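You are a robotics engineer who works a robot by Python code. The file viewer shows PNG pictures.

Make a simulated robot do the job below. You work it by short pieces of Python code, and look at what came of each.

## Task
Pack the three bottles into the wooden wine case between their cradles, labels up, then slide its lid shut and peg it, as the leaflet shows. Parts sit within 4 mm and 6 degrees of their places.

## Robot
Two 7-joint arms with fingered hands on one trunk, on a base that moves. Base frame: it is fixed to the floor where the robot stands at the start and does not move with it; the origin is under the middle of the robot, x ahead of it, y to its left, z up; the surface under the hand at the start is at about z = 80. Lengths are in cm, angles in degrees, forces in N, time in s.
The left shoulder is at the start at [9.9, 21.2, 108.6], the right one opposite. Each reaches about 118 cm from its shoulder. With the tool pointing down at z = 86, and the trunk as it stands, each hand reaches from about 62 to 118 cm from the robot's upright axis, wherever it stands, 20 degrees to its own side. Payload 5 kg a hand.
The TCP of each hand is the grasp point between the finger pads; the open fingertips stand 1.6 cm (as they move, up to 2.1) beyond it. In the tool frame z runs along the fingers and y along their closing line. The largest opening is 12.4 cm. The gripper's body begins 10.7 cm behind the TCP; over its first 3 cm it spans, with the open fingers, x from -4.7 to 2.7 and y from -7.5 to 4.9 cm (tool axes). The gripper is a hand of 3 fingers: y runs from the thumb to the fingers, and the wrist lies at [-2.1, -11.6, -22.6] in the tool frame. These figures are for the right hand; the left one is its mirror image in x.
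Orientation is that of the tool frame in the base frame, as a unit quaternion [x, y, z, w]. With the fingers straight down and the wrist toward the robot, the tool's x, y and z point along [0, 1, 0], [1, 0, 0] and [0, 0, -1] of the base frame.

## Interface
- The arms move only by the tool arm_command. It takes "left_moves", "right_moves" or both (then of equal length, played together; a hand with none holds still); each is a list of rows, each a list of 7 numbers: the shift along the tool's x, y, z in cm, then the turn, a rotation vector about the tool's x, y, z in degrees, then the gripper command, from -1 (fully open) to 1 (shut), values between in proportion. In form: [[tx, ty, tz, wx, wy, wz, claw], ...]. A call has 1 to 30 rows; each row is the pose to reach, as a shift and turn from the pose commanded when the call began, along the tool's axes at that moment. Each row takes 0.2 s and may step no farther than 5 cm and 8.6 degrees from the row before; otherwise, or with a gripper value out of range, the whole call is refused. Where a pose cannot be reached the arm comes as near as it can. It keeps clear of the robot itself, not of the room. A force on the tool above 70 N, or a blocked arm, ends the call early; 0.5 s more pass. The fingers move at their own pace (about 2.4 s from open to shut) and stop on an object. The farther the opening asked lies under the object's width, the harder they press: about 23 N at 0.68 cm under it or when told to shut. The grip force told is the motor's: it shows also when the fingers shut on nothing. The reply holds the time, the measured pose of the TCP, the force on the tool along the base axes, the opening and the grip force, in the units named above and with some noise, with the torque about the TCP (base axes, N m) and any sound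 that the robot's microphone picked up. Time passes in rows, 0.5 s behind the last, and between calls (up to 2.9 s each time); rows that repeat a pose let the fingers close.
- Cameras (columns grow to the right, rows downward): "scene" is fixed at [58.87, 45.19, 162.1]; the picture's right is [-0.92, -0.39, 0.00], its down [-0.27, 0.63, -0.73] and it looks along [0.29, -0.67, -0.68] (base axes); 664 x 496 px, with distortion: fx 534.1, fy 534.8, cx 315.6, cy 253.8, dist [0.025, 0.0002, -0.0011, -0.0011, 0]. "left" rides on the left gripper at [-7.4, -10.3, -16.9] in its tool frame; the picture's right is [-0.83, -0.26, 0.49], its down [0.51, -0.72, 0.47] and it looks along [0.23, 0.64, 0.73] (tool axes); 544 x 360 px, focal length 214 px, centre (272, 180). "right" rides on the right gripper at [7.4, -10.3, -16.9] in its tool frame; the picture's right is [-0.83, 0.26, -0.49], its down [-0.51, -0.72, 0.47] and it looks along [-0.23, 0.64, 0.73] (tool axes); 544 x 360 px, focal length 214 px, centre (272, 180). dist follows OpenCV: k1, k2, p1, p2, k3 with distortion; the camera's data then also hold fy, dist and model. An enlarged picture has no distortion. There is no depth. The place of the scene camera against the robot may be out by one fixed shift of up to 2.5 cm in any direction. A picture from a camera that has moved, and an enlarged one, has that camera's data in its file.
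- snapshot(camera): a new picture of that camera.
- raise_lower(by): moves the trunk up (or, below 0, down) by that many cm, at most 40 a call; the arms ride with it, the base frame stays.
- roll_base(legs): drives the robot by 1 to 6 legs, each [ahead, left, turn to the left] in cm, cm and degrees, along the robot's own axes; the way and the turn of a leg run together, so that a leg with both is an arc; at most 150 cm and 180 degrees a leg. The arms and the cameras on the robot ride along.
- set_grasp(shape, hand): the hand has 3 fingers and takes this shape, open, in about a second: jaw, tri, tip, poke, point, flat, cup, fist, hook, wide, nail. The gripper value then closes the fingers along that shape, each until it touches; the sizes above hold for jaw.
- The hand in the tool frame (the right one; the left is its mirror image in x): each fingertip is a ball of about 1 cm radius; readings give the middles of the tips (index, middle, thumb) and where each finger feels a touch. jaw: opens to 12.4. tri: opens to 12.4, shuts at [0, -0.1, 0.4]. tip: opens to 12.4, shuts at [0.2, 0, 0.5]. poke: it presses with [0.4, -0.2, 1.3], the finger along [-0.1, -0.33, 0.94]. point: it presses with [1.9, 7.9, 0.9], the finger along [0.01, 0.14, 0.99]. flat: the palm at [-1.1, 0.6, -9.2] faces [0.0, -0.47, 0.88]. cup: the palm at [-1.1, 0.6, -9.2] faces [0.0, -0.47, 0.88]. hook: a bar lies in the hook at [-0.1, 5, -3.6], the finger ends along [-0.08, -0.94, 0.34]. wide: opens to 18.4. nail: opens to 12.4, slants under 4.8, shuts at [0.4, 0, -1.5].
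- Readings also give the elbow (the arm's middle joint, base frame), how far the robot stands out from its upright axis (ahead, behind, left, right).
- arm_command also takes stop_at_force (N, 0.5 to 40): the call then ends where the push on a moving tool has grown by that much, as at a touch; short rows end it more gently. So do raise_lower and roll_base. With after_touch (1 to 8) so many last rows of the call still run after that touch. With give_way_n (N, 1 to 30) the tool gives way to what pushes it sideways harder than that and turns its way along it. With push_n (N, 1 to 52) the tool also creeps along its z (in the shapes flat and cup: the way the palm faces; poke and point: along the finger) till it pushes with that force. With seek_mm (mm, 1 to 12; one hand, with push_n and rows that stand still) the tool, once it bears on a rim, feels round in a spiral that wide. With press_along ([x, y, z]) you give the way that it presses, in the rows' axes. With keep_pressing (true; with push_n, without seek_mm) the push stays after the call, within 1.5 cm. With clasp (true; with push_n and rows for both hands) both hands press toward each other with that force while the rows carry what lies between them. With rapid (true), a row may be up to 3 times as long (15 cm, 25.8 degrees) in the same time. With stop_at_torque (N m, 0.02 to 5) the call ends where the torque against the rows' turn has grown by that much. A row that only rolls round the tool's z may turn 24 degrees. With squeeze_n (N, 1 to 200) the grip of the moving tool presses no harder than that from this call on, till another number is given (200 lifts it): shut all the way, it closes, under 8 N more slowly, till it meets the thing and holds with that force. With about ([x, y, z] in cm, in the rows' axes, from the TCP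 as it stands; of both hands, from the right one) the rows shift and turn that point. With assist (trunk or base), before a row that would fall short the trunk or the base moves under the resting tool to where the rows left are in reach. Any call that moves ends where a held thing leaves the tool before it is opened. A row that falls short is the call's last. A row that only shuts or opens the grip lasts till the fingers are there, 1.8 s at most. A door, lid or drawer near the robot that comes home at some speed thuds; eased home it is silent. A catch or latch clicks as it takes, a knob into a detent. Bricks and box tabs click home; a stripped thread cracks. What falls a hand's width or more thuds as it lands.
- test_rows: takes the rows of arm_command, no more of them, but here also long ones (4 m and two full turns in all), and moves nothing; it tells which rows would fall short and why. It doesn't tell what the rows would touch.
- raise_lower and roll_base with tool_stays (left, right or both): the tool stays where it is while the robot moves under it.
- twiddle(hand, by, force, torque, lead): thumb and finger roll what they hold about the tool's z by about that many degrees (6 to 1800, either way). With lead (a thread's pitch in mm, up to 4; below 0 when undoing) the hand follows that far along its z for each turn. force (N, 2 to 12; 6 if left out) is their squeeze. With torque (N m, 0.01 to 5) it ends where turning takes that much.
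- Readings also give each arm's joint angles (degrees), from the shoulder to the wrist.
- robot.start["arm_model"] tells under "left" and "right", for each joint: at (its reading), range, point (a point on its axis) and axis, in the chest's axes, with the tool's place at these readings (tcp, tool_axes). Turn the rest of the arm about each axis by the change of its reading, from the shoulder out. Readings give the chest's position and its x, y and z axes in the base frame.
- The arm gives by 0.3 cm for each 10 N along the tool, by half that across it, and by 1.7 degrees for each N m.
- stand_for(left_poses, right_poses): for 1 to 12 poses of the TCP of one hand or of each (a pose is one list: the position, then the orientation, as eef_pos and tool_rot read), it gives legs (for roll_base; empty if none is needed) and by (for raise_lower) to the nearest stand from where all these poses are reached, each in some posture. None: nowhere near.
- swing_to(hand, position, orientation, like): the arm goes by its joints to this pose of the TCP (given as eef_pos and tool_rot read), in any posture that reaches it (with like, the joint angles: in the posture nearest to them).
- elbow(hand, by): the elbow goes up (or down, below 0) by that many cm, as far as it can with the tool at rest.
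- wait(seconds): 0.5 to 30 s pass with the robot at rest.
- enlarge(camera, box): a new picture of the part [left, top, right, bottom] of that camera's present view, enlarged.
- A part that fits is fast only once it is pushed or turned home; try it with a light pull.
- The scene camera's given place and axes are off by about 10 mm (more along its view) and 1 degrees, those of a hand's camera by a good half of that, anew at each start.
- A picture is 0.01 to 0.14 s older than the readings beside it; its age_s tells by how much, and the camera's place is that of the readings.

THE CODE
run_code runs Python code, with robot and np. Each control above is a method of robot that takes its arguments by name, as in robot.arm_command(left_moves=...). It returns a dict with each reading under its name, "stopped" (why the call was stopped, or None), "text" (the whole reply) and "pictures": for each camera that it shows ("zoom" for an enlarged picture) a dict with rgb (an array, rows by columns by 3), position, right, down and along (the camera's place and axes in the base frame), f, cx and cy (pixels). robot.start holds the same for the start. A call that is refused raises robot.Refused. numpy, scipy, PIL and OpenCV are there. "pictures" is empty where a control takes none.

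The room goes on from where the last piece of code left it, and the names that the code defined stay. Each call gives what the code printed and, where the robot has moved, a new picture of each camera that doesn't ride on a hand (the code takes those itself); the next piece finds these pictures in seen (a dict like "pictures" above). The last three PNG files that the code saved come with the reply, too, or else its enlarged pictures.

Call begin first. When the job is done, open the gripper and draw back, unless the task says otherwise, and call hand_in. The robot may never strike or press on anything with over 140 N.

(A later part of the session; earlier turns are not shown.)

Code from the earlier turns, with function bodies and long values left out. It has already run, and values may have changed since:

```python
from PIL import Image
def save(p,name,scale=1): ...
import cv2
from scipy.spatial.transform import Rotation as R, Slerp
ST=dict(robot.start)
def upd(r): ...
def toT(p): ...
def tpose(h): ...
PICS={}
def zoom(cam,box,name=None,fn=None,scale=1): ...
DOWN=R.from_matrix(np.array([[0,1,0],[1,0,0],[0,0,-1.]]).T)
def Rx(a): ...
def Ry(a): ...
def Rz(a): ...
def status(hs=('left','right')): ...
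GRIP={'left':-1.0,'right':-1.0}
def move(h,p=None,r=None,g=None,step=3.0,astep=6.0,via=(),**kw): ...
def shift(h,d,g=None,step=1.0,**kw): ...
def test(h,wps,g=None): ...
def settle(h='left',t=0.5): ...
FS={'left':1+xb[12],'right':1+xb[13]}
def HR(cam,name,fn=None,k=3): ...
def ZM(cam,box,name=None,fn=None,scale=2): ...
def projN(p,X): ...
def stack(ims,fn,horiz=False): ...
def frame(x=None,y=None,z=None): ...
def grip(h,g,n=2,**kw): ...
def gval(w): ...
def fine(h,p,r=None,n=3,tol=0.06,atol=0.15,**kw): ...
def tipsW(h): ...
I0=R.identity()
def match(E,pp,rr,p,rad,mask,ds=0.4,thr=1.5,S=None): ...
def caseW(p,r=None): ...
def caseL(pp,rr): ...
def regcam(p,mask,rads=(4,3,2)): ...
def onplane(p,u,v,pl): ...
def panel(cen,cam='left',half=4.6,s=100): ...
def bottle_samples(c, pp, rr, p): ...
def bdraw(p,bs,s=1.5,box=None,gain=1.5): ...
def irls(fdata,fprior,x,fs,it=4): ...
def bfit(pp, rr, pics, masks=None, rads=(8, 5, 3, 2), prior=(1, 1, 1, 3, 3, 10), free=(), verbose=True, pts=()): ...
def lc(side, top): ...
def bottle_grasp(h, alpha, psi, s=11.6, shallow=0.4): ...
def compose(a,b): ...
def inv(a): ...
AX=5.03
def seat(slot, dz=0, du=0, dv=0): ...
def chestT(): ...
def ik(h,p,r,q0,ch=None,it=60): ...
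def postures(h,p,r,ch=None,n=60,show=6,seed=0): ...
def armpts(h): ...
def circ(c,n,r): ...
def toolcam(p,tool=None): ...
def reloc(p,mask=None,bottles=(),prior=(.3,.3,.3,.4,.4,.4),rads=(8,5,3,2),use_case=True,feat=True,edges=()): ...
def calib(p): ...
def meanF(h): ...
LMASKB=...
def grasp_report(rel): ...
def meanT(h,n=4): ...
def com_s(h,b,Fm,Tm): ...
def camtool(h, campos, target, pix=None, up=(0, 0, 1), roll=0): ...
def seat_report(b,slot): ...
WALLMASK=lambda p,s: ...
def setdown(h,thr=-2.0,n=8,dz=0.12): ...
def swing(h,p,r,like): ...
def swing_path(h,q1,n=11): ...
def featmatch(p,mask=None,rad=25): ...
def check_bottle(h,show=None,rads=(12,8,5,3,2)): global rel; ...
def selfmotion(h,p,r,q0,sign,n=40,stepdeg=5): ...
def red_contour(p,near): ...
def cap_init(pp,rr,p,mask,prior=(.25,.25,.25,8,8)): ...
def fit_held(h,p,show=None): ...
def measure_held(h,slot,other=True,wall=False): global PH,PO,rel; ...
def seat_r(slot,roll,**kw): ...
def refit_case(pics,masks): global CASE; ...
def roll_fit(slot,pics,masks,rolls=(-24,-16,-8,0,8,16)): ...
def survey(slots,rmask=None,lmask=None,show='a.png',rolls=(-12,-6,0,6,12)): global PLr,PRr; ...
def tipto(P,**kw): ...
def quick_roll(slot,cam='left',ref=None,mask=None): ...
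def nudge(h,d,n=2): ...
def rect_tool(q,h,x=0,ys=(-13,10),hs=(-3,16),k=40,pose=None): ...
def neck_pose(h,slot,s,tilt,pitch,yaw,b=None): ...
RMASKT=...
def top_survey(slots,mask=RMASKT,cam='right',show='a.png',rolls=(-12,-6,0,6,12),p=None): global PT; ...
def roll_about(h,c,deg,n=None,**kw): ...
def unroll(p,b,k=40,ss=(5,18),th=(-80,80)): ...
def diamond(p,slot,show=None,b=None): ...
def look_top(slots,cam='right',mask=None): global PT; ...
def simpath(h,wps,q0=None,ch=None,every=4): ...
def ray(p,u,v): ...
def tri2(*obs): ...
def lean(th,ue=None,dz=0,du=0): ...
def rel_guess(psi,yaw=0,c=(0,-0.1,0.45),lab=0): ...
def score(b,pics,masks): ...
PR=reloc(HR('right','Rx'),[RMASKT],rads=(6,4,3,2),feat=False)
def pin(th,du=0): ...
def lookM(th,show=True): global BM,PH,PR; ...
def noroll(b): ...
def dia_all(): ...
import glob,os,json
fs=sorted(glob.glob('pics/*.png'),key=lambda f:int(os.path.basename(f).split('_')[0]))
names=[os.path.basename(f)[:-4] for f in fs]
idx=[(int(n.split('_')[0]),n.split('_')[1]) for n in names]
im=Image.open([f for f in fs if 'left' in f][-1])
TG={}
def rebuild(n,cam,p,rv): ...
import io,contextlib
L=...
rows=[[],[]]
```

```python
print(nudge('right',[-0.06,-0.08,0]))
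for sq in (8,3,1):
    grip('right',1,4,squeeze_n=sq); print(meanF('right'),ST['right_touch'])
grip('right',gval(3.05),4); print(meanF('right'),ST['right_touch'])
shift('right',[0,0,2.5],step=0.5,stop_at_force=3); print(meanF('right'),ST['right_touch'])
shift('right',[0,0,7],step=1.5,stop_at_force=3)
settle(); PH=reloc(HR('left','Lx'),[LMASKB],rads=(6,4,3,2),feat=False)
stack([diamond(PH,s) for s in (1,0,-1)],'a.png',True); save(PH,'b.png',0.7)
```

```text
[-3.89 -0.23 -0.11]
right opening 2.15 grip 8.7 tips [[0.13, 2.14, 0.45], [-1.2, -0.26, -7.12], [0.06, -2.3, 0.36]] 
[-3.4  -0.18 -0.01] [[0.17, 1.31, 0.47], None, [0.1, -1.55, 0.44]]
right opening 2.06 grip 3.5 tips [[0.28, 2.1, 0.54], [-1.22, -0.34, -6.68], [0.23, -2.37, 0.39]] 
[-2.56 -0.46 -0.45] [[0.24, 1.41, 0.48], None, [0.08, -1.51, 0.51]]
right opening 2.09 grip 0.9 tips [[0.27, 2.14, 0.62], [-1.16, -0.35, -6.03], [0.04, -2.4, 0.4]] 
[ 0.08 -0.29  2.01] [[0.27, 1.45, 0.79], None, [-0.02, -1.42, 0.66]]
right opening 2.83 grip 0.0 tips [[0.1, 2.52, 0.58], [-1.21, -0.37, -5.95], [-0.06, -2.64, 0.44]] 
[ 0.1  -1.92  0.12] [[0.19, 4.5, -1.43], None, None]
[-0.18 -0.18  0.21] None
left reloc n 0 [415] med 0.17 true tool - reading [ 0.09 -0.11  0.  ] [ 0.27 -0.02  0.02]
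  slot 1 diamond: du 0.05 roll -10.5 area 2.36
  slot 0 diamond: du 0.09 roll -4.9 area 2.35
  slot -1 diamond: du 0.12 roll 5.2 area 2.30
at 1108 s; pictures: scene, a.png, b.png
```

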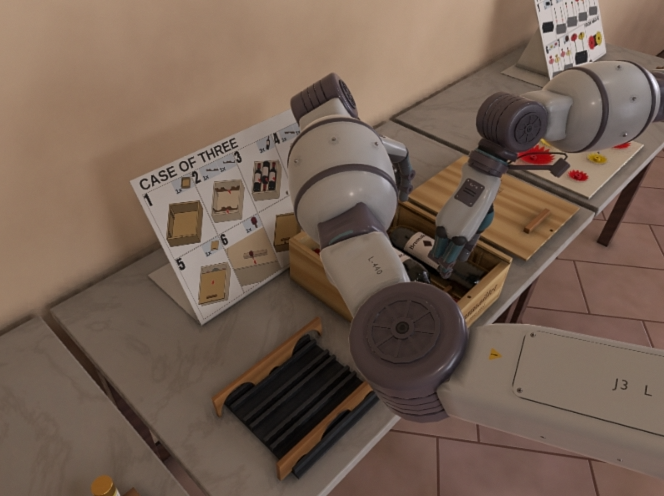

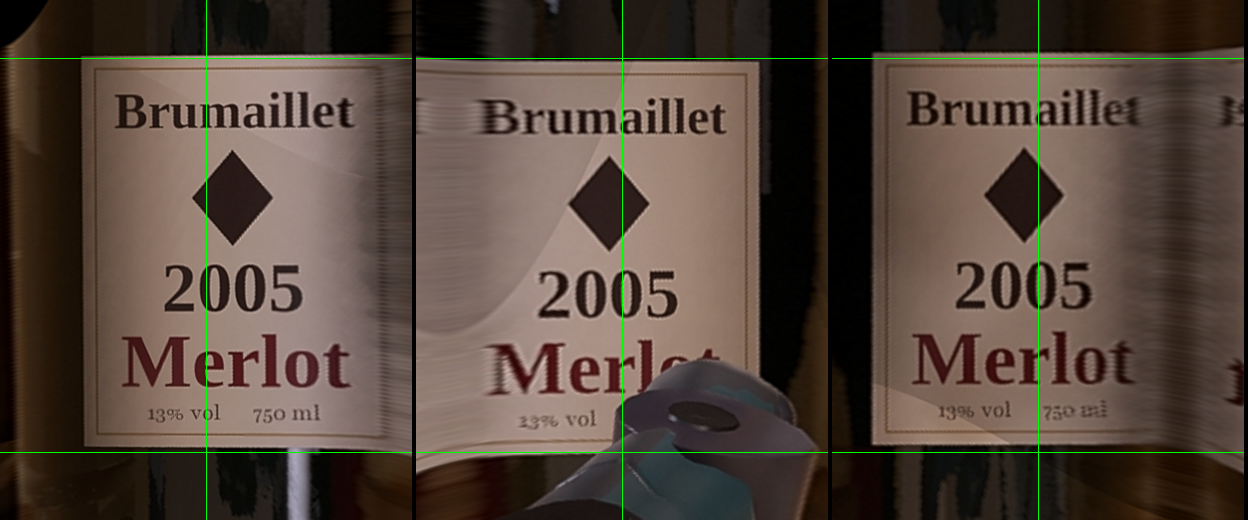

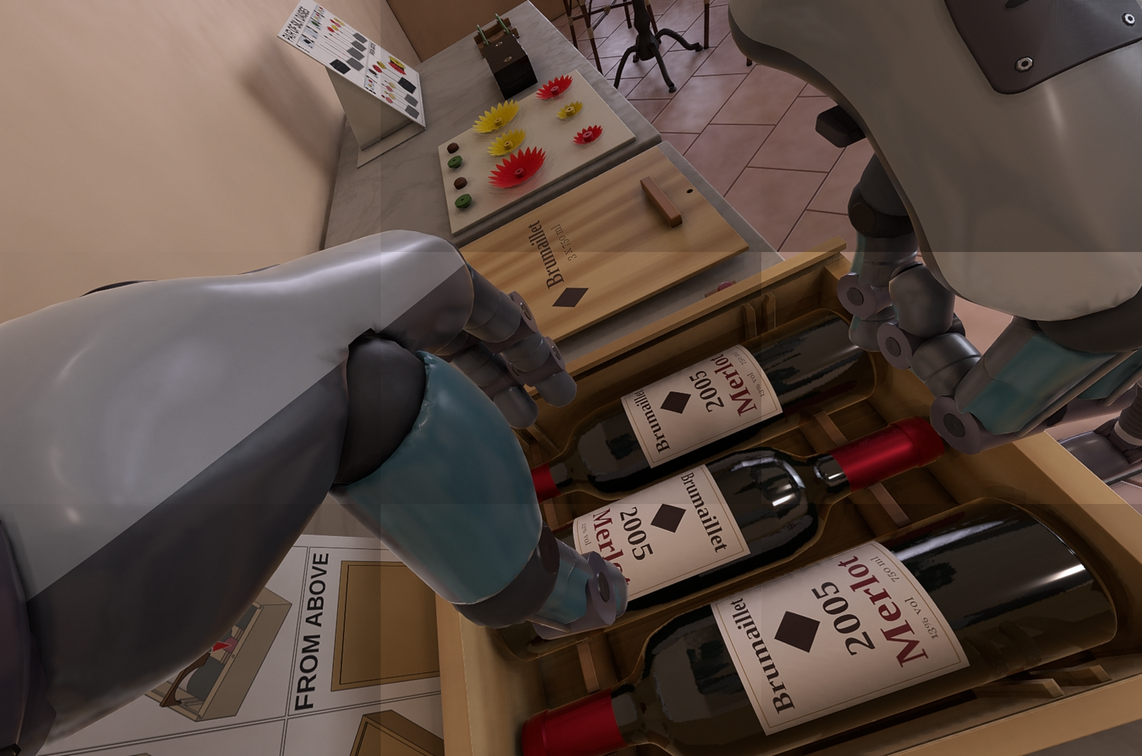

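```python
move('right',[80,-22,99],Ry(-15)*Rz(20)*DOWN,via=[([68,-12,102],Rz(60)*DOWN)]); 
move('left',[88,-2,99],Ry(5)*Rz(-90)*DOWN); settle()
def label_samples(p,b):
    rl=3.69; cam=b[1].inv().apply(p['position']-b[0]); a0=np.arctan2(cam[1],cam[0]); S=[]
    cv=lambda a:np.array([np.cos(a),np.sin(a),0]); tv=lambda a:np.array([-np.sin(a),np.cos(a),0]); Z=np.array([0,0,1.])
    def seg(a1,s1,a2,s2,n):
        for t in np.linspace(0,1,n+2)[1:-1]:
            a=np.radians(a1+(a2-a1)*t); s=s1+(s2-s1)*t; d=tv(a)*np.radians(a2-a1)*rl+Z*(s2-s1); nn=cv(a)-.3*cv(a0)
            S.append(np.r_[rl*cv(a)+s*Z,d/np.linalg.norm(d),nn,nn])
    for s in(6.70,16.54): seg(-60,s,60,s,20)
    for a in(-60,60): seg(a,6.7,a,16.54,24)
    for a in(-16,16):
        for s in(11.8,14.2): seg(a,13,0,s,6)
    return np.array(S)
def label_fit(slot,pics,masks,roll0,du0=0,verbose=True):
    sp,sr=seat(slot); x=np.array([du0,0,0,0,0,roll0],float); x0=x.copy()
    def un(y):   # du, dv body, dv neck, dz body, dz neck, roll
        A=sp+sr.apply([0,0,4.47])+[y[0],y[1],y[3]]; N=sp+sr.apply([0,0,25.2])+[y[0],y[2],y[4]]; ax=(N-A)/np.linalg.norm(N-A)
        return A-4.47*ax,Rx(-y[5])*frame(z=ax,y=np.cross(ax,[0,0,1]))
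    fp=lambda y:(y-x0)/np.array([.5,.3,.3,.2,.2,10])
    for rad in(5,3,2):
        b=un(x); SS=[label_samples(p,b) for p in pics]; MM=[match(None,*b,p,rad,mk,S=S,thr=8) for p,mk,S in zip(pics,masks,SS)]
        def f(y):
            q,r1=un(y); return np.concatenate([w*np.einsum('ij,ij->i',projN(p,q+r1.apply(S[i,:3]))-m,nn) for p,S,(i,m,nn,w) in zip(pics,SS,MM) if len(i)])
        x=irls(f,fp,x,max(.5,rad/5))
    if verbose: print('  slot %2d'%slot,'du %.2f | dv body %.2f neck %.2f | dz body %.2f neck %.2f | roll %.1f'%tuple(x),[len(m[0]) for m in MM],'med %.2f'%np.median(np.abs(f(x))))
    return x,un(x)
def dia_val(p,slot):
    im,S,T=unroll(p,seat(slot)); g=im.astype(float).mean(-1); roi=(S>11.3)&(S<14.4)&(np.abs(T)<40)
    m=((g<0.55*np.percentile(g[roi],70))&roi).astype('uint8'); m=cv2.morphologyEx(m,cv2.MORPH_OPEN,np.ones((9,9),'uint8')); n,lab,st,_=cv2.connectedComponentsWithStats(m); j=1+st[1:,4].argmax(); mm=lab==j
    sg=1 if slot else -1; return sg*(S[mm].mean()-13.0),-sg*T[mm].mean(),mm.sum()/1600
def rolls(lm=None,rm=None,slots=(1,0,-1),edges=()):
    global PH,PR,RF
    lm=lm or LMASKB; rm=rm or RMASKT
    with contextlib.redirect_stdout(io.StringIO()):
        PH=reloc(HR('left','Lx'),[lm],rads=(6,4,3,2),feat=False,edges=edges); PR=reloc(HR('right','Rx'),[rm],rads=(6,4,3,2),feat=False,edges=edges)
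    RF={}; print('t',ST['time_s'])
    for s in slots:
        d=[dia_val(p,s) for p in(PH,PR)]; ok=[x for x in d if abs(x[2]-2.36)<.2]; print('    diamond',np.round(d,2).tolist())
        if ok: RF[s]=label_fit(s,[PH,PR],[[lm],[rm]],np.mean([x[1] for x in ok]),np.mean([x[0] for x in ok]))
rolls()
save(PH,'a.png',0.7); save(PR,'b.png',0.7)
settle(t=30); rolls()
```

```text
t 1112.9
    diamond [[0.05, -10.27, 2.38], [0.05, -11.02, 2.32]]
  slot  1 du 0.09 | dv body -0.18 neck -0.06 | dz body -0.13 neck 0.01 | roll -8.4 [86, 59] med 0.23
    diamond [[0.09, -4.68, 2.37], [0.1, -5.19, 2.32]]
  slot  0 du 0.04 | dv body -0.13 neck -0.17 | dz body -0.05 neck 0.08 | roll -2.7 [82, 82] med 0.43
    diamond [[0.1, 5.31, 2.29], [0.11, 4.55, 2.37]]
  slot -1 du 0.12 | dv body -0.00 neck 0.07 | dz body 0.08 neck -0.10 | roll 5.0 [82, 84] med 0.48
t 1142.9
    diamond [[0.04, -10.21, 2.36], [0.05, -11.03, 2.33]]
  slot  1 du 0.09 | dv body -0.17 neck -0.04 | dz body -0.13 neck 0.02 | roll -8.5 [86, 58] med 0.21
    diamond [[0.09, -4.67, 2.37], [0.1, -5.2, 2.32]]
  slot  0 du 0.04 | dv body -0.13 neck -0.18 | dz body -0.05 neck 0.08 | roll -2.6 [82, 82] med 0.47
    diamond [[0.1, 5.31, 2.3], [0.11, 4.55, 2.37]]
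  slot -1 du 0.12 | dv body -0.00 neck 0.07 | dz body 0.08 neck -0.09 | roll 5.0 [82, 84] med 0.48
at 1143 s; pictures: scene, a.png, b.png
```

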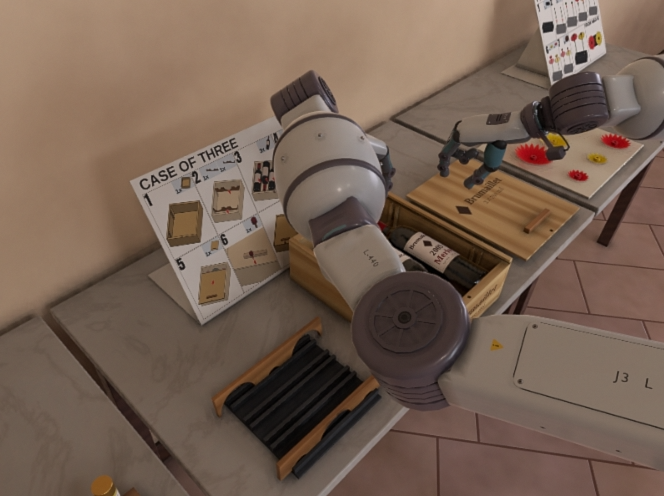

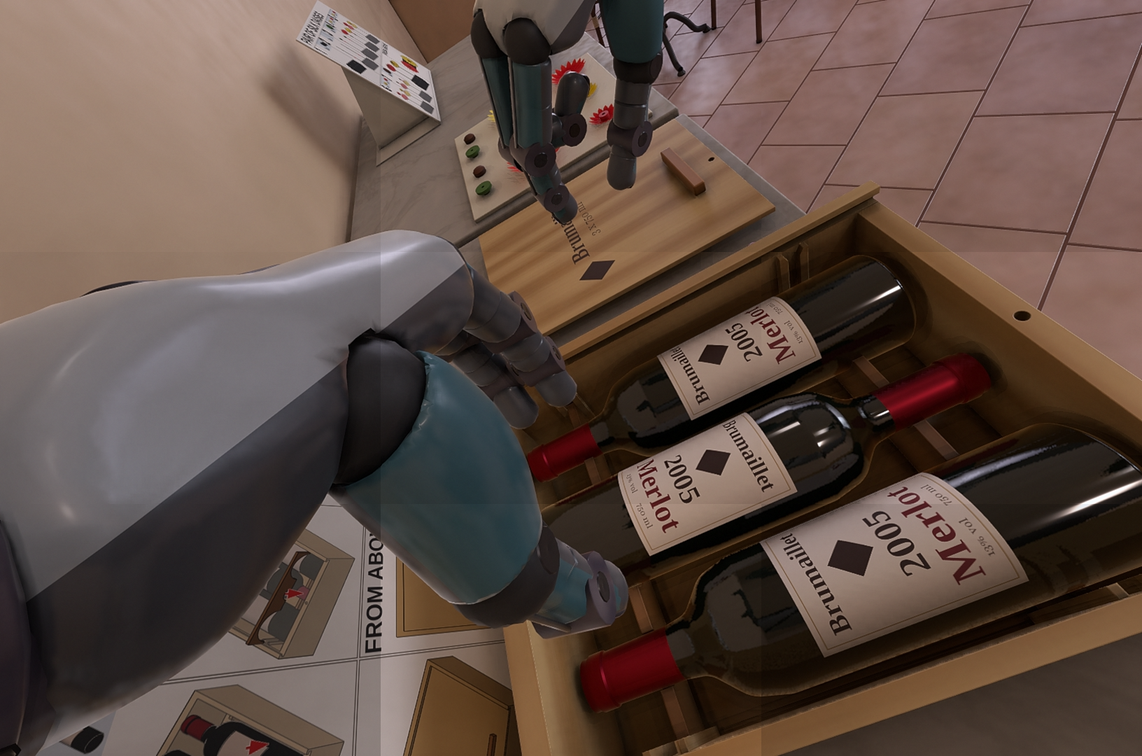

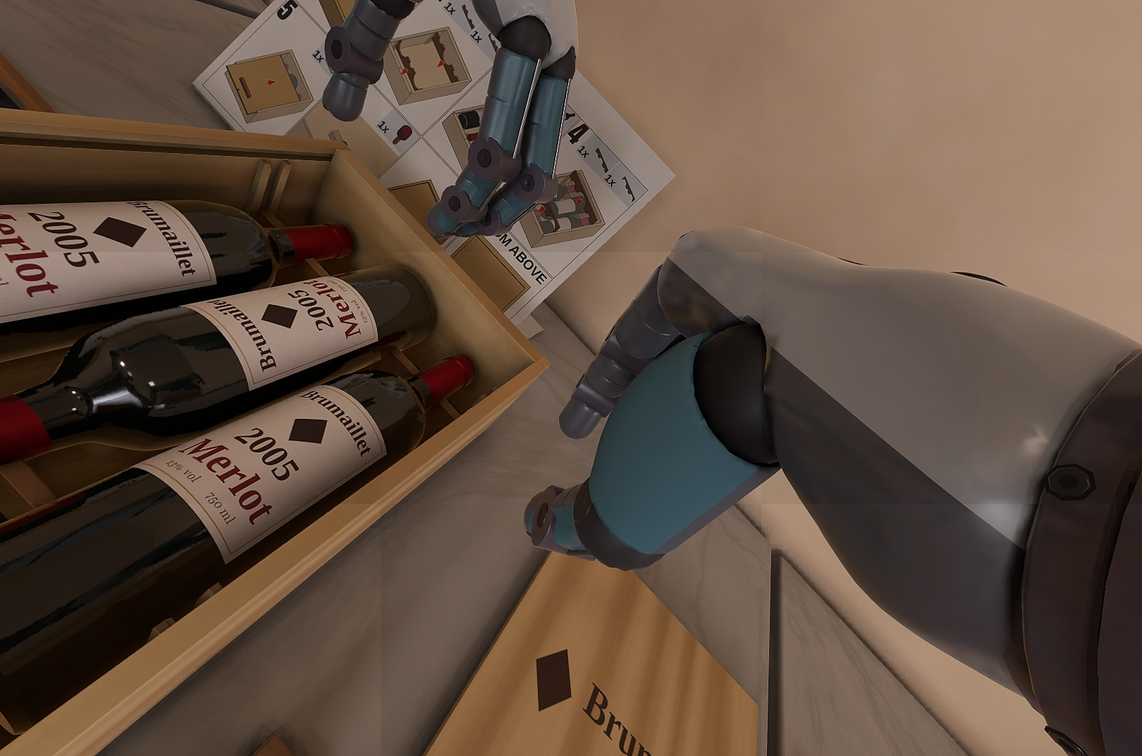

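```python
move('left',[80,21,100],Ry(-15)*Rz(-20)*DOWN,via=[([86,10,103],Rz(-60)*DOWN)])
move('right',[80,-16,101],Ry(-30)*DOWN)
upd(robot.set_grasp(shape='poke',hand='right')); GRIP['right']=-1; print(ST['right_fingertips'],ST['right_opening'])
rp=Ry(-33)*DOWN
def poke_pose(slot,u,dv=0,dz=0):
    return caseW([u,8*slot+dv,AX+3.69+1.0+dz])-rp.apply(ST['right_fingertips'][0]),rp
def lroll(slots=(1,0,-1)):
    global PH
    with contextlib.redirect_stdout(io.StringIO()): PH=reloc(HR('left','Lx'),[LMASKB],rads=(6,4,3,2),feat=False)
    o={s:dia_val(PH,s) for s in slots}; print('   left cam:',{s:np.round(v,2).tolist() for s,v in o.items()}); return o
settle(); R0=lroll()
pp,rr=poke_pose(1,1.8,dv=-0.3,dz=3); test('right',[(pp+[0,0,6],rr),(pp,rr)])
move('right',pp,rr,via=[(pp+[0,0,6],rr)],stop_at_force=5); fine('right',pp,rr); settle(); status(); armpts('right'); lroll(); save(PH,'a.png',0.7)
```

```text
[[0.56, 0.27, 0.39], [-1.31, -0.44, -5.42], [1.7, 0.1, -4.42]] 0.0
   left cam: {1: [-0.03, -9.75, 2.38], 0: [0.03, -4.28, 2.41], -1: [-0.54, -11.96, 6.96]}
every row is in reach
right fingertips at the last pose, as now bent (base frame): [[77.3, -26.3, 92.5], [73.0, -26.4, 97.2], [74.3, -24.4, 96.6]]
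left p [ 80.01  20.96 100.02] rv/DOWN [  2.69 -14.95 -19.81] F [ 0.09 -0.5   0.2 ] T [-0.02 -0.01  0.02] open 7.91 grip 0.1
    q [81.2, 60.3, -63.0, 113.0, 43.3, -53.2, 36.5] elbow [ 32.32  57.71 116.19]
right p [81.04  3.51 92.87] rv/DOWN [ -0.26 -32.85   0.01] F [-0.37 -0.15  0.1 ] T [-0.02 -0.01  0.01] open 0.0 grip 0.1
    q [78.8, 24.3, -79.2, 106.3, -9.2, -80.4, 81.4] elbow [ 46.94 -41.25 103.92]
right elbow [ 47. -41. 104.] wrist [ 59.2   1.5 105.4] bulge [ 55.4 -16.1 104. ] j6 axis [ 0.34 -0.15  0.93]
   left cam: {1: [-0.18, -10.59, 2.46], 0: [-0.55, 26.96, 1.13], -1: [-1.17, -21.92, 2.74]}
at 1164 s; pictures: scene, a.png
```

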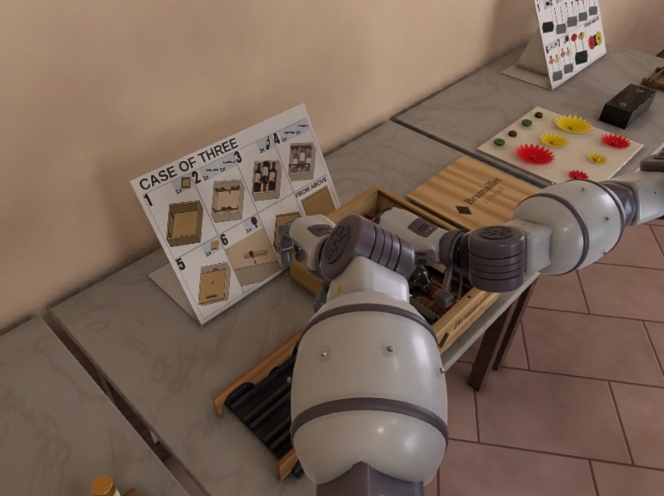

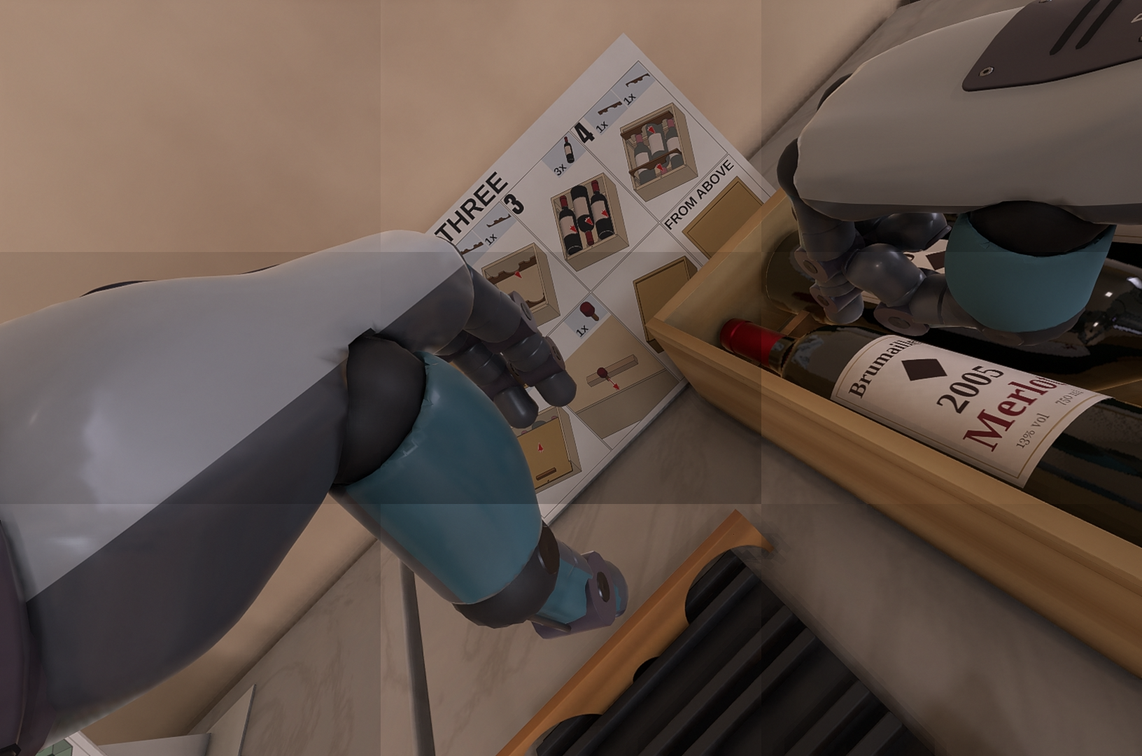

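```python
def lroll(slots=(1,0,-1),reg=False):
    global PH,LREF
    p=HR('left','Lx')
    if reg:
        with contextlib.redirect_stdout(io.StringIO()): PH=reloc(p,[LMASKB],rads=(6,4,3,2),feat=False); LREF=PH
    else:
        PH=dict(p); PH.update({k:LREF[k] for k in('position','right','down','along')})
    o={s:dia_val(PH,s) for s in slots}; print('   left cam:',{s:np.round(v,2).tolist() for s,v in o.items()}); return o
LREF=PH; lroll([1])
def press(h,N,n=10):
    for i in range(n):
        F_=meanF(h)-FB
        if abs(F_[2]-N)<1.2: break
        nudge(h,[0,0,-np.clip((N-F_[2])*0.028,-.15,.15)],1)
    print('  press',F_,ST[h+'_touch'],'tip',caseL(tipsW(h)[0],I0)[0])
FB=meanF('right')
pp,rr=poke_pose(1,1.8,dv=-0.4,dz=0.4); move('right',pp,rr,step=0.8,stop_at_force=2); print(meanF('right')-FB,ST['right_touch'])
shift('right',[0,0,-0.7],step=0.15,stop_at_force=1.5); press('right',7); lroll([1])
```

```text
left cam: {1: [-0.18, -10.58, 2.46]}
[-0.5   0.15  0.35] None
  >> stopped in row 7 (right hand): the force on the tool changed by as much as was asked; the commanded pose now lies on the row's line, as far along as the tool got
STOPPED: stopped in row 7 (right hand): the force on the tool changed by as much as was asked; the commanded pose now lies on the row's line, as far along as the tool got
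  press [ 0.52 -0.42  6.19] [[0.51, -0.39, 1.01], None, None] tip [1.88 7.61 9.47]
   left cam: {1: [-0.12, -31.31, 3.35]}
at 1177 s; pictures: scene, 1931_zoom.png, 1932_zoom.png, 1933_zoom.png
```

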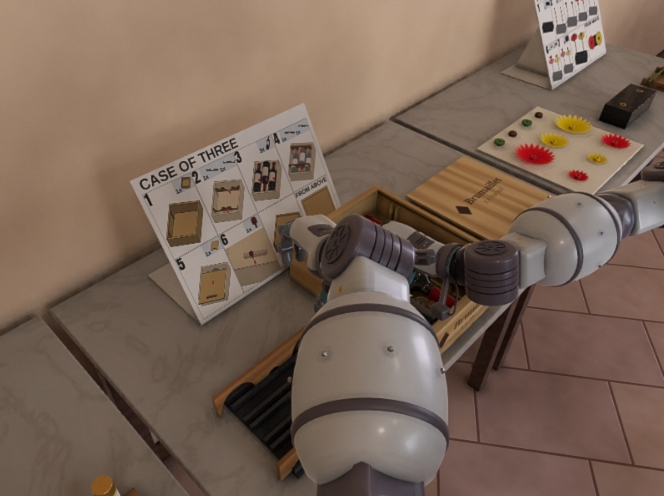

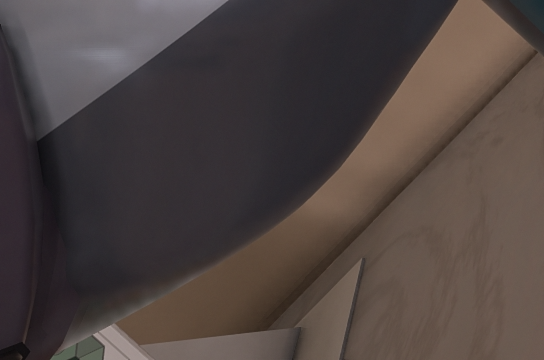

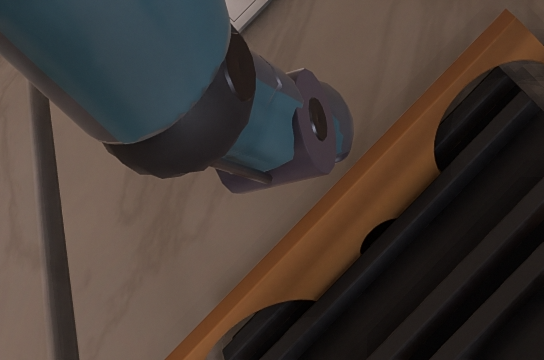

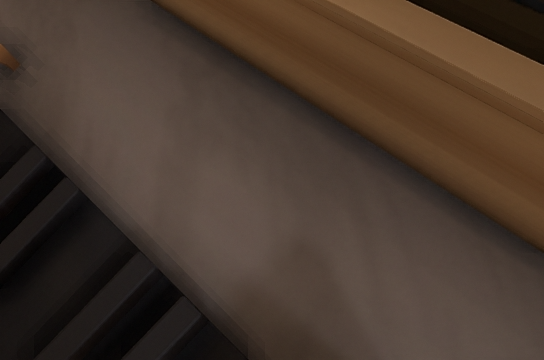

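```python
def unr(slot):
    p=HR('left','Lx'); p.update({k:LREF[k] for k in('position','right','down','along')}); im,S,T=unroll(p,seat(slot)); im=im.copy(); im[:,im.shape[1]//2]=(0,255,0); return Image.fromarray(im)
ims=[unr(1)]
for i in range(2):
    print(nudge('right',[0,0.33,0.0],3)-FB,ST['right_touch'],caseL(tipsW('right')[0],I0)[0]); ims.append(unr(1))
stack(ims,'a.png',True)
```

```text
[-1.68 -2.87  7.21] [[0.43, -0.24, 0.95], None, None] [1.92 7.61 9.4 ]
[-0.37 -1.98  5.63] [[0.05, 0.06, 1.17], None, None] [2.01 8.15 9.47]
at 1179 s; pictures: scene, a.png
```

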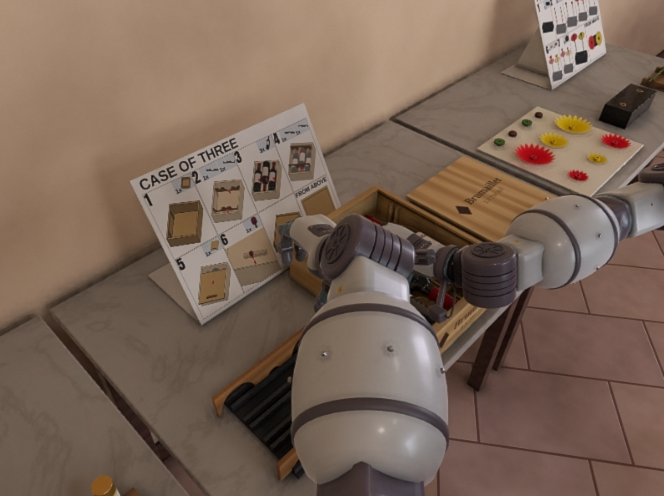

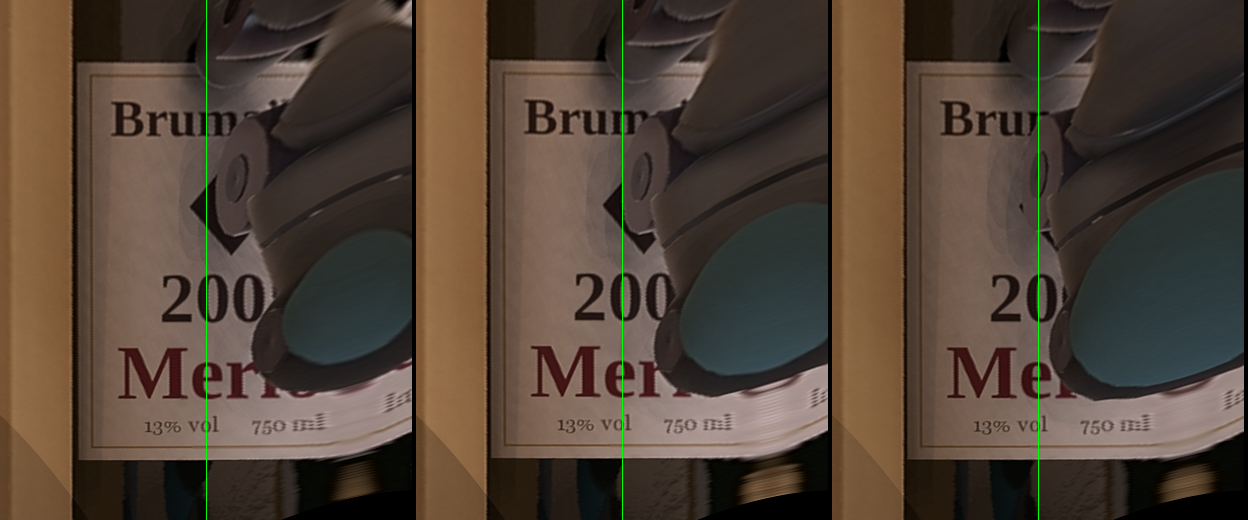

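```python
shift('right',[0,0,0.8],step=0.4); ims=[unr(1)]
pp,rr=poke_pose(1,3.0,dv=-0.45,dz=0.3); move('right',pp,rr,step=0.8,stop_at_force=2); fine('right',pp,rr)
shift('right',[0,0,-0.7],step=0.15,stop_at_force=1.5); press('right',18,12); ims.append(unr(1))
for i in range(2):
    print(nudge('right',[0,0.35,0.0],3)-FB,ST['right_touch'],caseL(tipsW('right')[0],I0)[0]); ims.append(unr(1))
stack(ims,'a.png',True)
```

```text
>> stopped in row 6 (right hand): the force on the tool changed by as much as was asked; the commanded pose now lies on the row's line, as far along as the tool got
STOPPED: stopped in row 6 (right hand): the force on the tool changed by as much as was asked; the commanded pose now lies on the row's line, as far along as the tool got
  press [-1.52 -0.98 17.19] [[0.37, -0.28, 0.92], None, None] tip [2.8  7.6  9.38]
[-0.61 -3.68 16.06] [[0.3, -0.24, 0.95], None, None] [2.83 7.68 9.4 ]
[-2.04 -6.54 17.86] [[0.2, -0.01, 1.16], None, None] [2.77 7.83 9.31]
at 1201 s; pictures: scene, a.png
```

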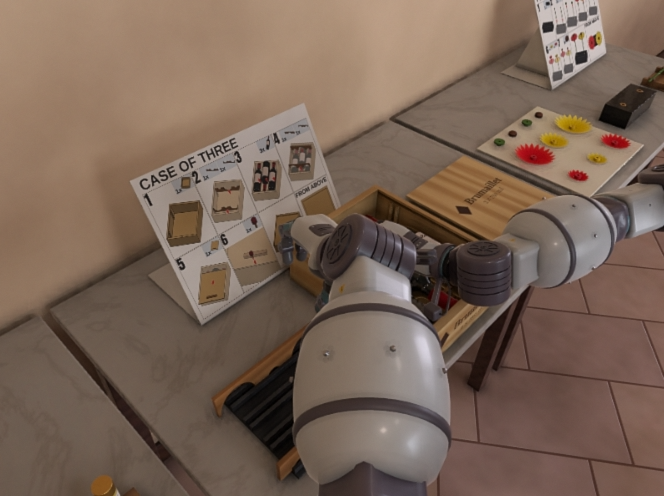

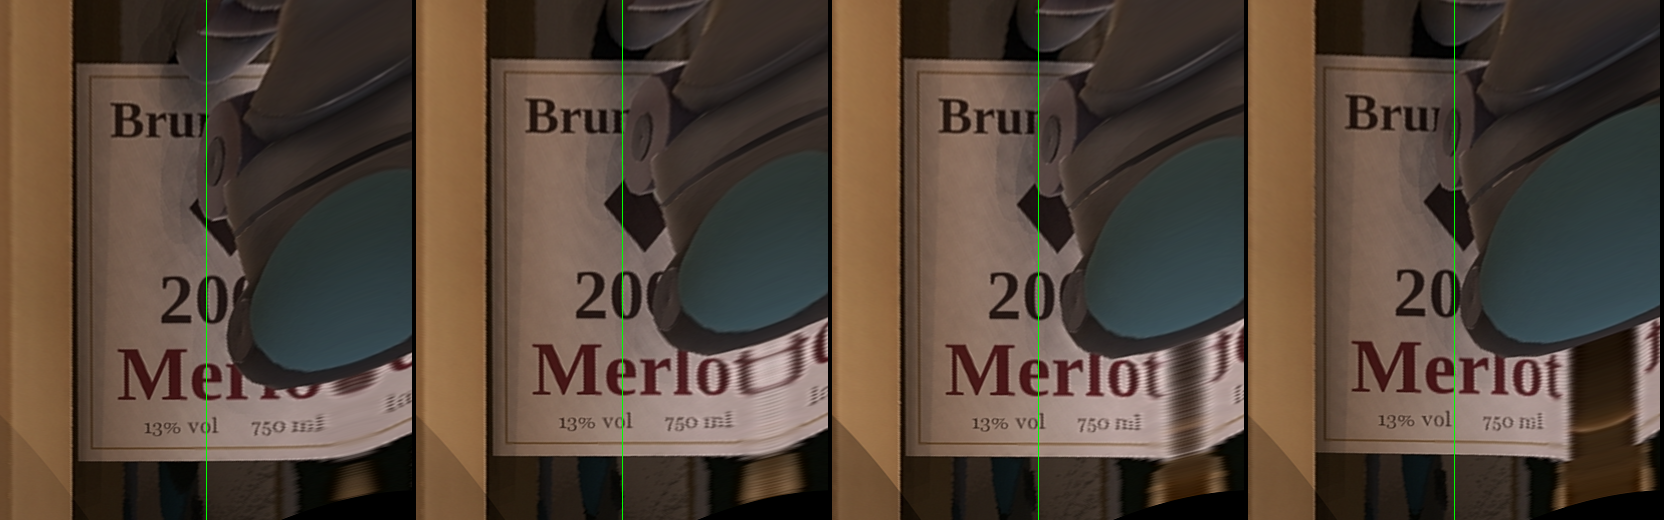

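```python
ims=[]
for i in range(2):
    print(nudge('right',[0,0.25,0.0],3)-FB,ST['right_touch'],caseL(tipsW('right')[0],I0)[0]); ims.append(unr(1))
print(nudge('right',[0,-0.25,0.4],2)-FB)
shift('right',[0,-1,5],step=1); settle(); ims.append(unr(1)); lroll([1],reg=False); lroll([1],reg=True)
stack(ims,'a.png',True)
```

```text
[-1.28 -6.24 16.03] [[0.32, -0.22, 0.82], None, None] [2.82 8.15 9.45]
[-0.76 -4.77 14.82] [[0.36, -0.26, 0.92], None, None] [3.03 8.65 9.29]
[ 0.01 -1.63  9.01]
   left cam: {1: [-0.16, -8.3, 2.44]}
   left cam: {1: [-0.08, -7.96, 2.39]}
at 1208 s; pictures: scene, a.png
```

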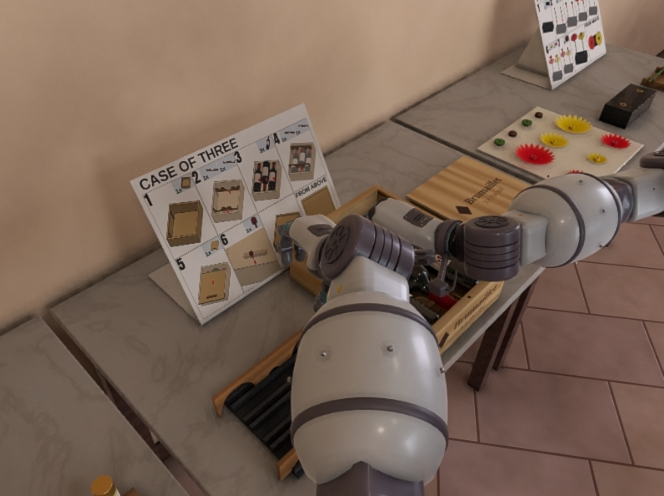

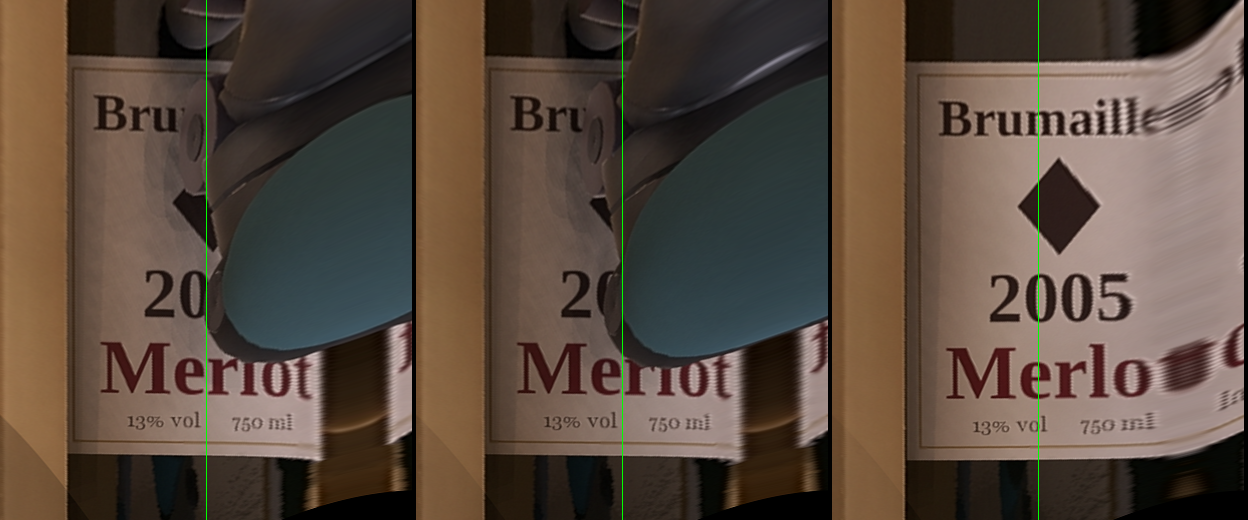

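```python
def press(h,N,n=12):
    for i in range(n):
        F_=meanF(h)-FB
        if abs(F_[2]-N)<max(1.2,0.05*N): break
        nudge(h,[0,0,-np.clip((N-F_[2])*0.035,-.3,.3)],1)
    print('  press',F_,ST[h+'_touch'],'tip',caseL(tipsW(h)[0],I0)[0])
pp,rr=poke_pose(1,3.5,dv=-0.5,dz=0.3); move('right',pp,rr,step=0.8,stop_at_force=2); fine('right',pp,rr)
shift('right',[0,0,-0.7],step=0.15,stop_at_force=1.5); press('right',36,14); ims=[unr(1)]
for i in range(4):
    print(nudge('right',[0,0.35,0.0],3)-FB,ST['right_touch'],caseL(tipsW('right')[0],I0)[0]); ims.append(unr(1))
stack(ims,'a.png',True)
```

```text
>> stopped in row 5 (right hand): the force on the tool changed by as much as was asked; the commanded pose now lies on the row's line, as far along as the tool got
STOPPED: stopped in row 5 (right hand): the force on the tool changed by as much as was asked; the commanded pose now lies on the row's line, as far along as the tool got
  press [-3.15 -4.72 35.76] [[0.66, 0.07, 0.97], None, None] tip [3.44 7.52 9.24]
[-3.4 -7.7 36.6] [[0.65, 0.02, 0.91], None, None] [3.55 7.62 9.2 ]
[ -3.52 -10.34  36.15] [[0.5, 0.07, 0.92], None, None] [3.66 7.69 9.31]
[ -5.38 -15.89  38.23] [[0.47, 0.14, 1.04], None, None] [3.59 7.78 9.41]
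[-1.97 -8.39 34.95] [[0.52, 0.13, 0.92], None, None] [3.52 8.61 9.1 ]
at 1232 s; pictures: scene
```

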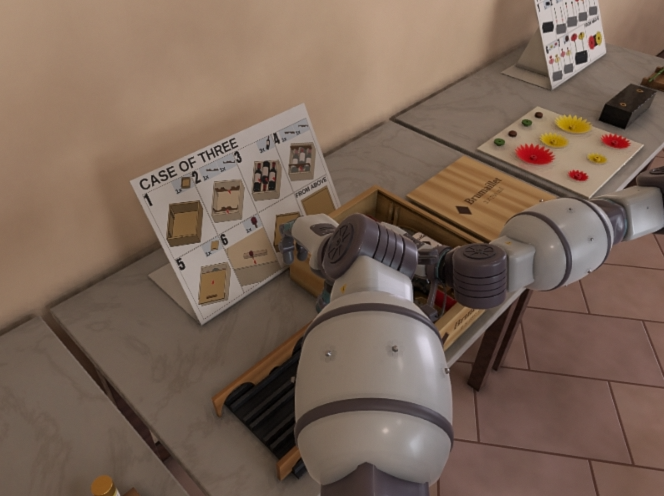

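```python
print(nudge('right',[0,-0.5,0.6],3)-FB); print(nudge('right',[0,-0.3,0.6],3)-FB)
shift('right',[0,-1,5],step=1); settle(); ims.append(unr(1)); lroll([1],reg=False); lroll([1],reg=True)
stack([im.resize((260,330)) for im in ims],'a.png',True)
```

```text
[ 0.6   1.22 24.65]
[ 0.99  3.42 16.6 ]
   left cam: {1: [0.04, 10.81, 2.39]}
   left cam: {1: [0.13, 10.69, 2.38]}
at 1237 s; pictures: scene, a.png
```

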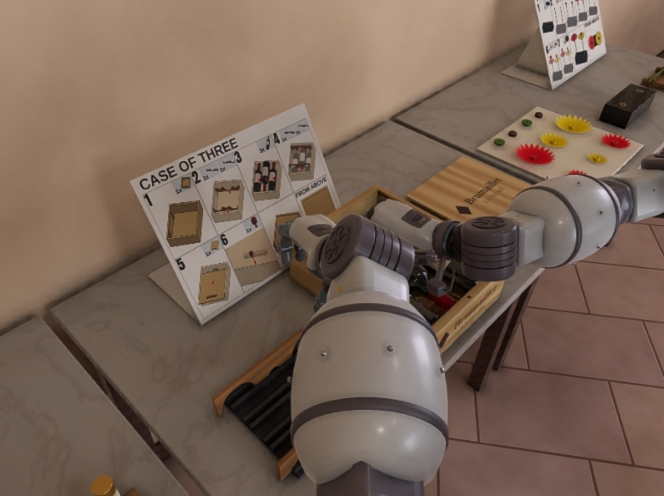

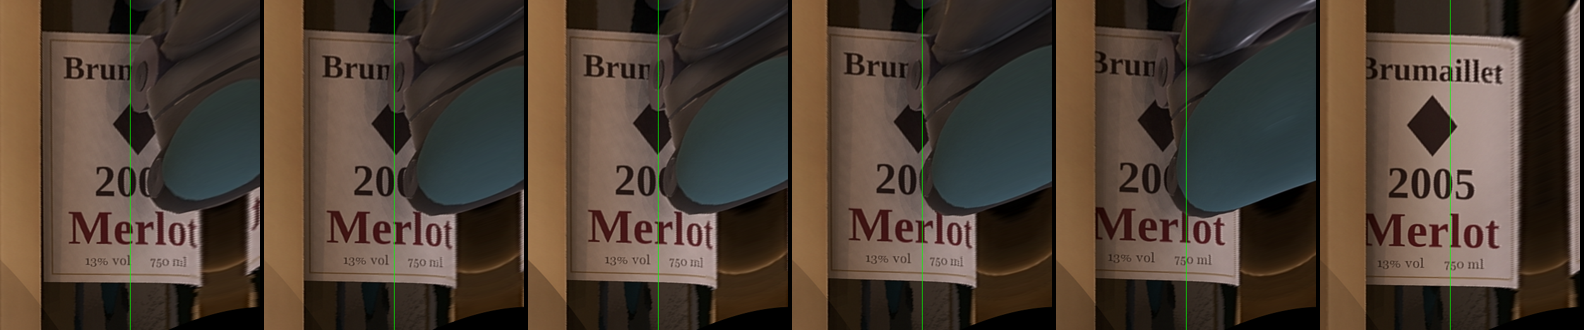

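```python
def tipv(h='right',n=3):
    o=[]
    for i in range(n): settle(t=0.5); o.append(caseL(tipsW(h)[0],I0)[0])
    return np.mean(o,0)
def turn(slot,deg,N=38,extra_=0.1,u=None):
    global FB
    sg=np.sign(deg); u=u if u is not None else (3.2 if slot else -3.2)
    pp,rr=poke_pose(slot,u,dv=sg*0.35,dz=0.3); p0=tpose('right')[0]
    move('right',pp,rr,via=[(np.r_[pp[:2],max(p0[2],pp[2]+3)],rr),(pp+[0,0,2],rr)],step=1.5,stop_at_force=4); fine('right',pp,rr); FB=meanF('right')
    with contextlib.redirect_stdout(io.StringIO()): shift('right',[0,0,-0.8],step=0.15,stop_at_force=1.5)
    press('right',8); v0=tipv()[1]
    press('right',N,14); need=abs(deg)/1.27*np.pi/180*4.6+extra_; tot=0
    for i in range(24):
        t=tipv(n=2); F_=toT(ST['right_mean force'])-FB; tr_=sg*(t[1]-v0); gam=np.degrees(np.arcsin(sg*(t[1]-8*slot)/4.6)); phi=gam+np.degrees(np.arctan2(-sg*F_[1],F_[2]))
        print('   cmd %.2f travel %.2f/%.2f gamma %.1f phi %.1f'%(tot,tr_,need,gam,phi),F_)
        if tr_>need-0.06: break
        st=0.2 if phi<15 else 0.08; tot+=st; nudge('right',[0,sg*st,-np.clip((N-F_[2])*0.03,-.1,.1)],1)
    # unload along the way the force came, the tip staying put
    F_=toT(ST['right_mean force'])-FB; d=np.array([F_[0]*0.04,F_[1]*0.06,F_[2]*0.042])
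    print('   unload',nudge('right',d*0.6,3)-FB,nudge('right',d*0.4,2)-FB)
    shift('right',[0,0,5],step=1); settle()
turn(1,-11)
lroll([1],reg=True); save(PH,'a.png',0.6)
```

```text
press [-3.63 -1.26  7.72] [[0.55, 0.05, 0.96], None, None] tip [3.41 7.44 9.04]
  press [-3.08 -5.44 36.27] [[0.52, 0.26, 1.02], None, None] tip [3.43 7.34 8.9 ]
   cmd 0.00 travel 0.10/0.80 gamma 8.2 phi 0.5 [-2.45 -4.92 36.39]
   cmd 0.20 travel -0.06/0.80 gamma 6.2 phi 3.1 [-1.55 -2.01 36.67]
   cmd 0.40 travel 0.09/0.80 gamma 8.1 phi 6.8 [-0.81 -0.84 38.36]
   cmd 0.60 travel 0.25/0.80 gamma 10.2 phi 12.5 [-0.04  1.5  36.11]
   cmd 0.80 travel 0.25/0.80 gamma 10.2 phi 16.9 [ 0.56  4.45 37.83]
   cmd 0.88 travel 0.25/0.80 gamma 10.2 phi 18.1 [ 0.15  5.16 36.82]
   cmd 0.96 travel 0.30/0.80 gamma 10.8 phi 19.7 [ 1.42  5.96 37.91]
   cmd 1.04 travel 0.37/0.80 gamma 11.7 phi 22.8 [ 1.3   7.11 36.06]
   cmd 1.12 travel 1.06/0.80 gamma 20.6 phi 10.5 [-1.31 -5.87 33.  ]
   unload [ 1.61 -0.65 20.31] [ 1.62 -0.67  7.83]
   left cam: {1: [0.21, -7.39, 2.25]}
at 1284 s; pictures: scene, a.png
```

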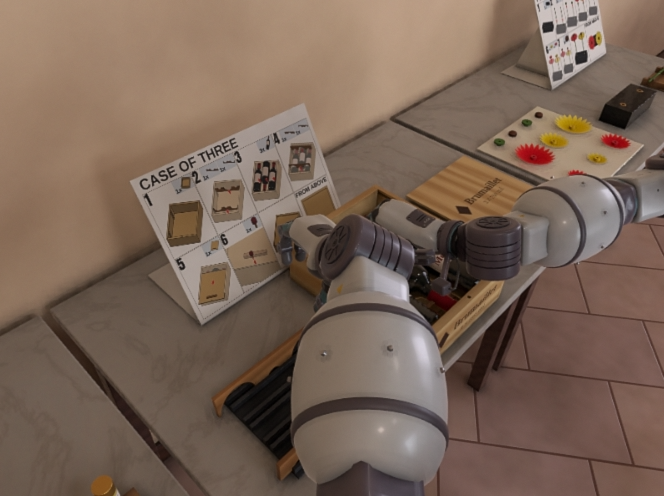

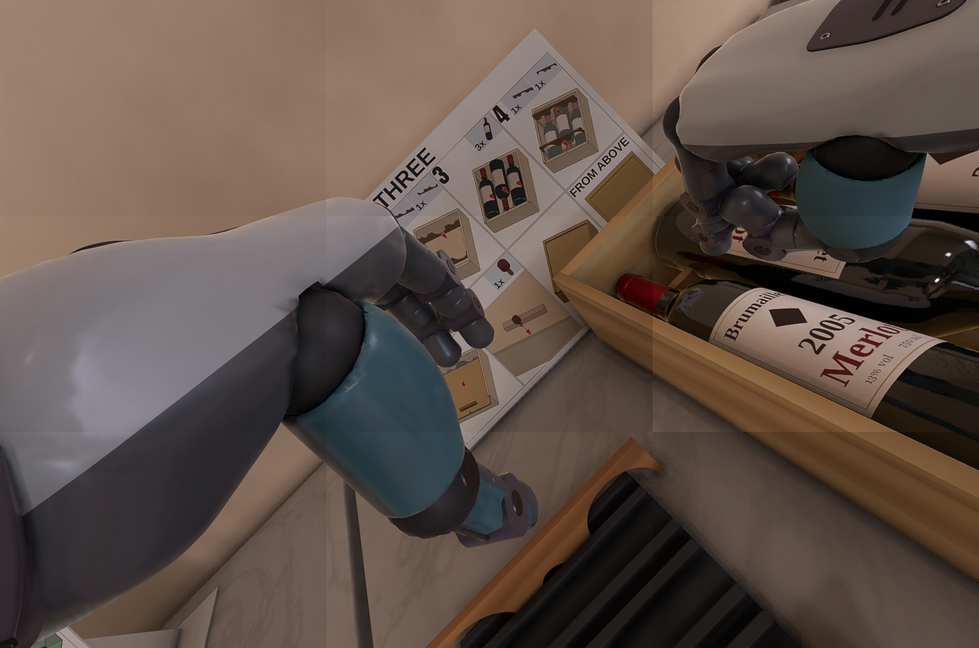

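```python
shift('right',[0,-3,5],step=2)
upd(robot.set_grasp(shape='tip',hand='right')); GRIP['right']=-1
grip('right',gval(3.2),3,squeeze_n=200)
def straddle(h,slot,s,tilt,yaw,dz=0,dv=0):
    sp,sr=seat(slot); c=sp+sr.apply([0,0,s])+[0,dv,0]; r=Rx(-tilt)*Rz(yaw)*DOWN
    t=np.array(ST[h+'_fingertips']); mid=(t[0]+t[2])/2; y0=(t[0][1]-t[2][1])/2
    return c-r.apply([0,0,np.sqrt(4.62**2-y0**2)+dz])-r.apply(mid),r,c
pp,rr,c=straddle('right',1,16.8,-14,90,dz=2.5,dv=-0.05)
wps=[([80,0,101],Rz(45)*DOWN),(pp+[0,-1,5],rr),(pp,rr)]; test('right',wps)
move('right',pp,rr,via=wps[:2],step=2,stop_at_force=5); fine('right',pp,rr); settle(); status('right')
def rroll(slots,show=None):
    global PR
    with contextlib.redirect_stdout(io.StringIO()): PR=reloc(HR('right','Rx'),[RMASKT],rads=(6,4,3,2),feat=False)
    o={s:dia_val(PR,s) for s in slots}; print('   right cam:',{s:np.round(v,2).tolist() for s,v in o.items()})
    if show: save(PR,show,0.7)
    return o
rroll([1,0,-1],'a.png'); lroll([1],reg=True); save(PH,'b.png',0.6)
```

```text
right opening 3.03 grip 0.0 tips [[0.09, 2.63, 0.51], [-1.31, -0.46, -5.67], [-0.01, -2.65, 0.33]] 
every row is in reach
right fingertips at the last pose, as now bent (base frame): [[77.8, -25.2, 91.7], [77.4, -29.9, 97.0], [75.9, -30.0, 90.5]]
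right p [81.66  2.58 91.24] rv/DOWN [ 10.55 -11.49  89.62] F [-0.56 -0.22 -0.5 ] T [0.03 0.01 0.02] open 3.03 grip 0.1
    q [86.0, 25.5, -67.9, 74.5, 104.8, -59.1, -57.3] elbow [ 49.59 -42.27 110.03]
Traceback (most recent call last):
  File "code133", line 18, in <module>
    rroll([1,0,-1],'a.png'); lroll([1],reg=True); save(PH,'b.png',0.6)
    ~~~~~^^^^^^^^^^^^^^^^^^
  File "code133", line 15, in rroll
    o={s:dia_val(PR,s) for s in slots}; print('   right cam:',{s:np.round(v,2).tolist() for s,v in o.items()})
         ~~~~~~~^^^^^^
  File "code124", line 31, in dia_val
    m=((g<0.55*np.percentile(g[roi],70))&roi).astype('uint8'); m=cv2.morphologyEx(m,cv2.MORPH_OPEN,np.ones((9,9),'uint8')); n,lab,st,_=cv2.connectedComponentsWithStats(m); j=1+st[1:,4].argmax(); mm=lab==j
                                                                                                                                                                                ~~~~~~~~~~~~~~~^^
ValueError: attempt to get argmax of an empty sequence
at 1299 s; pictures: scene, 2300_zoom.png, 2301_zoom.png, 2302_zoom.png
```

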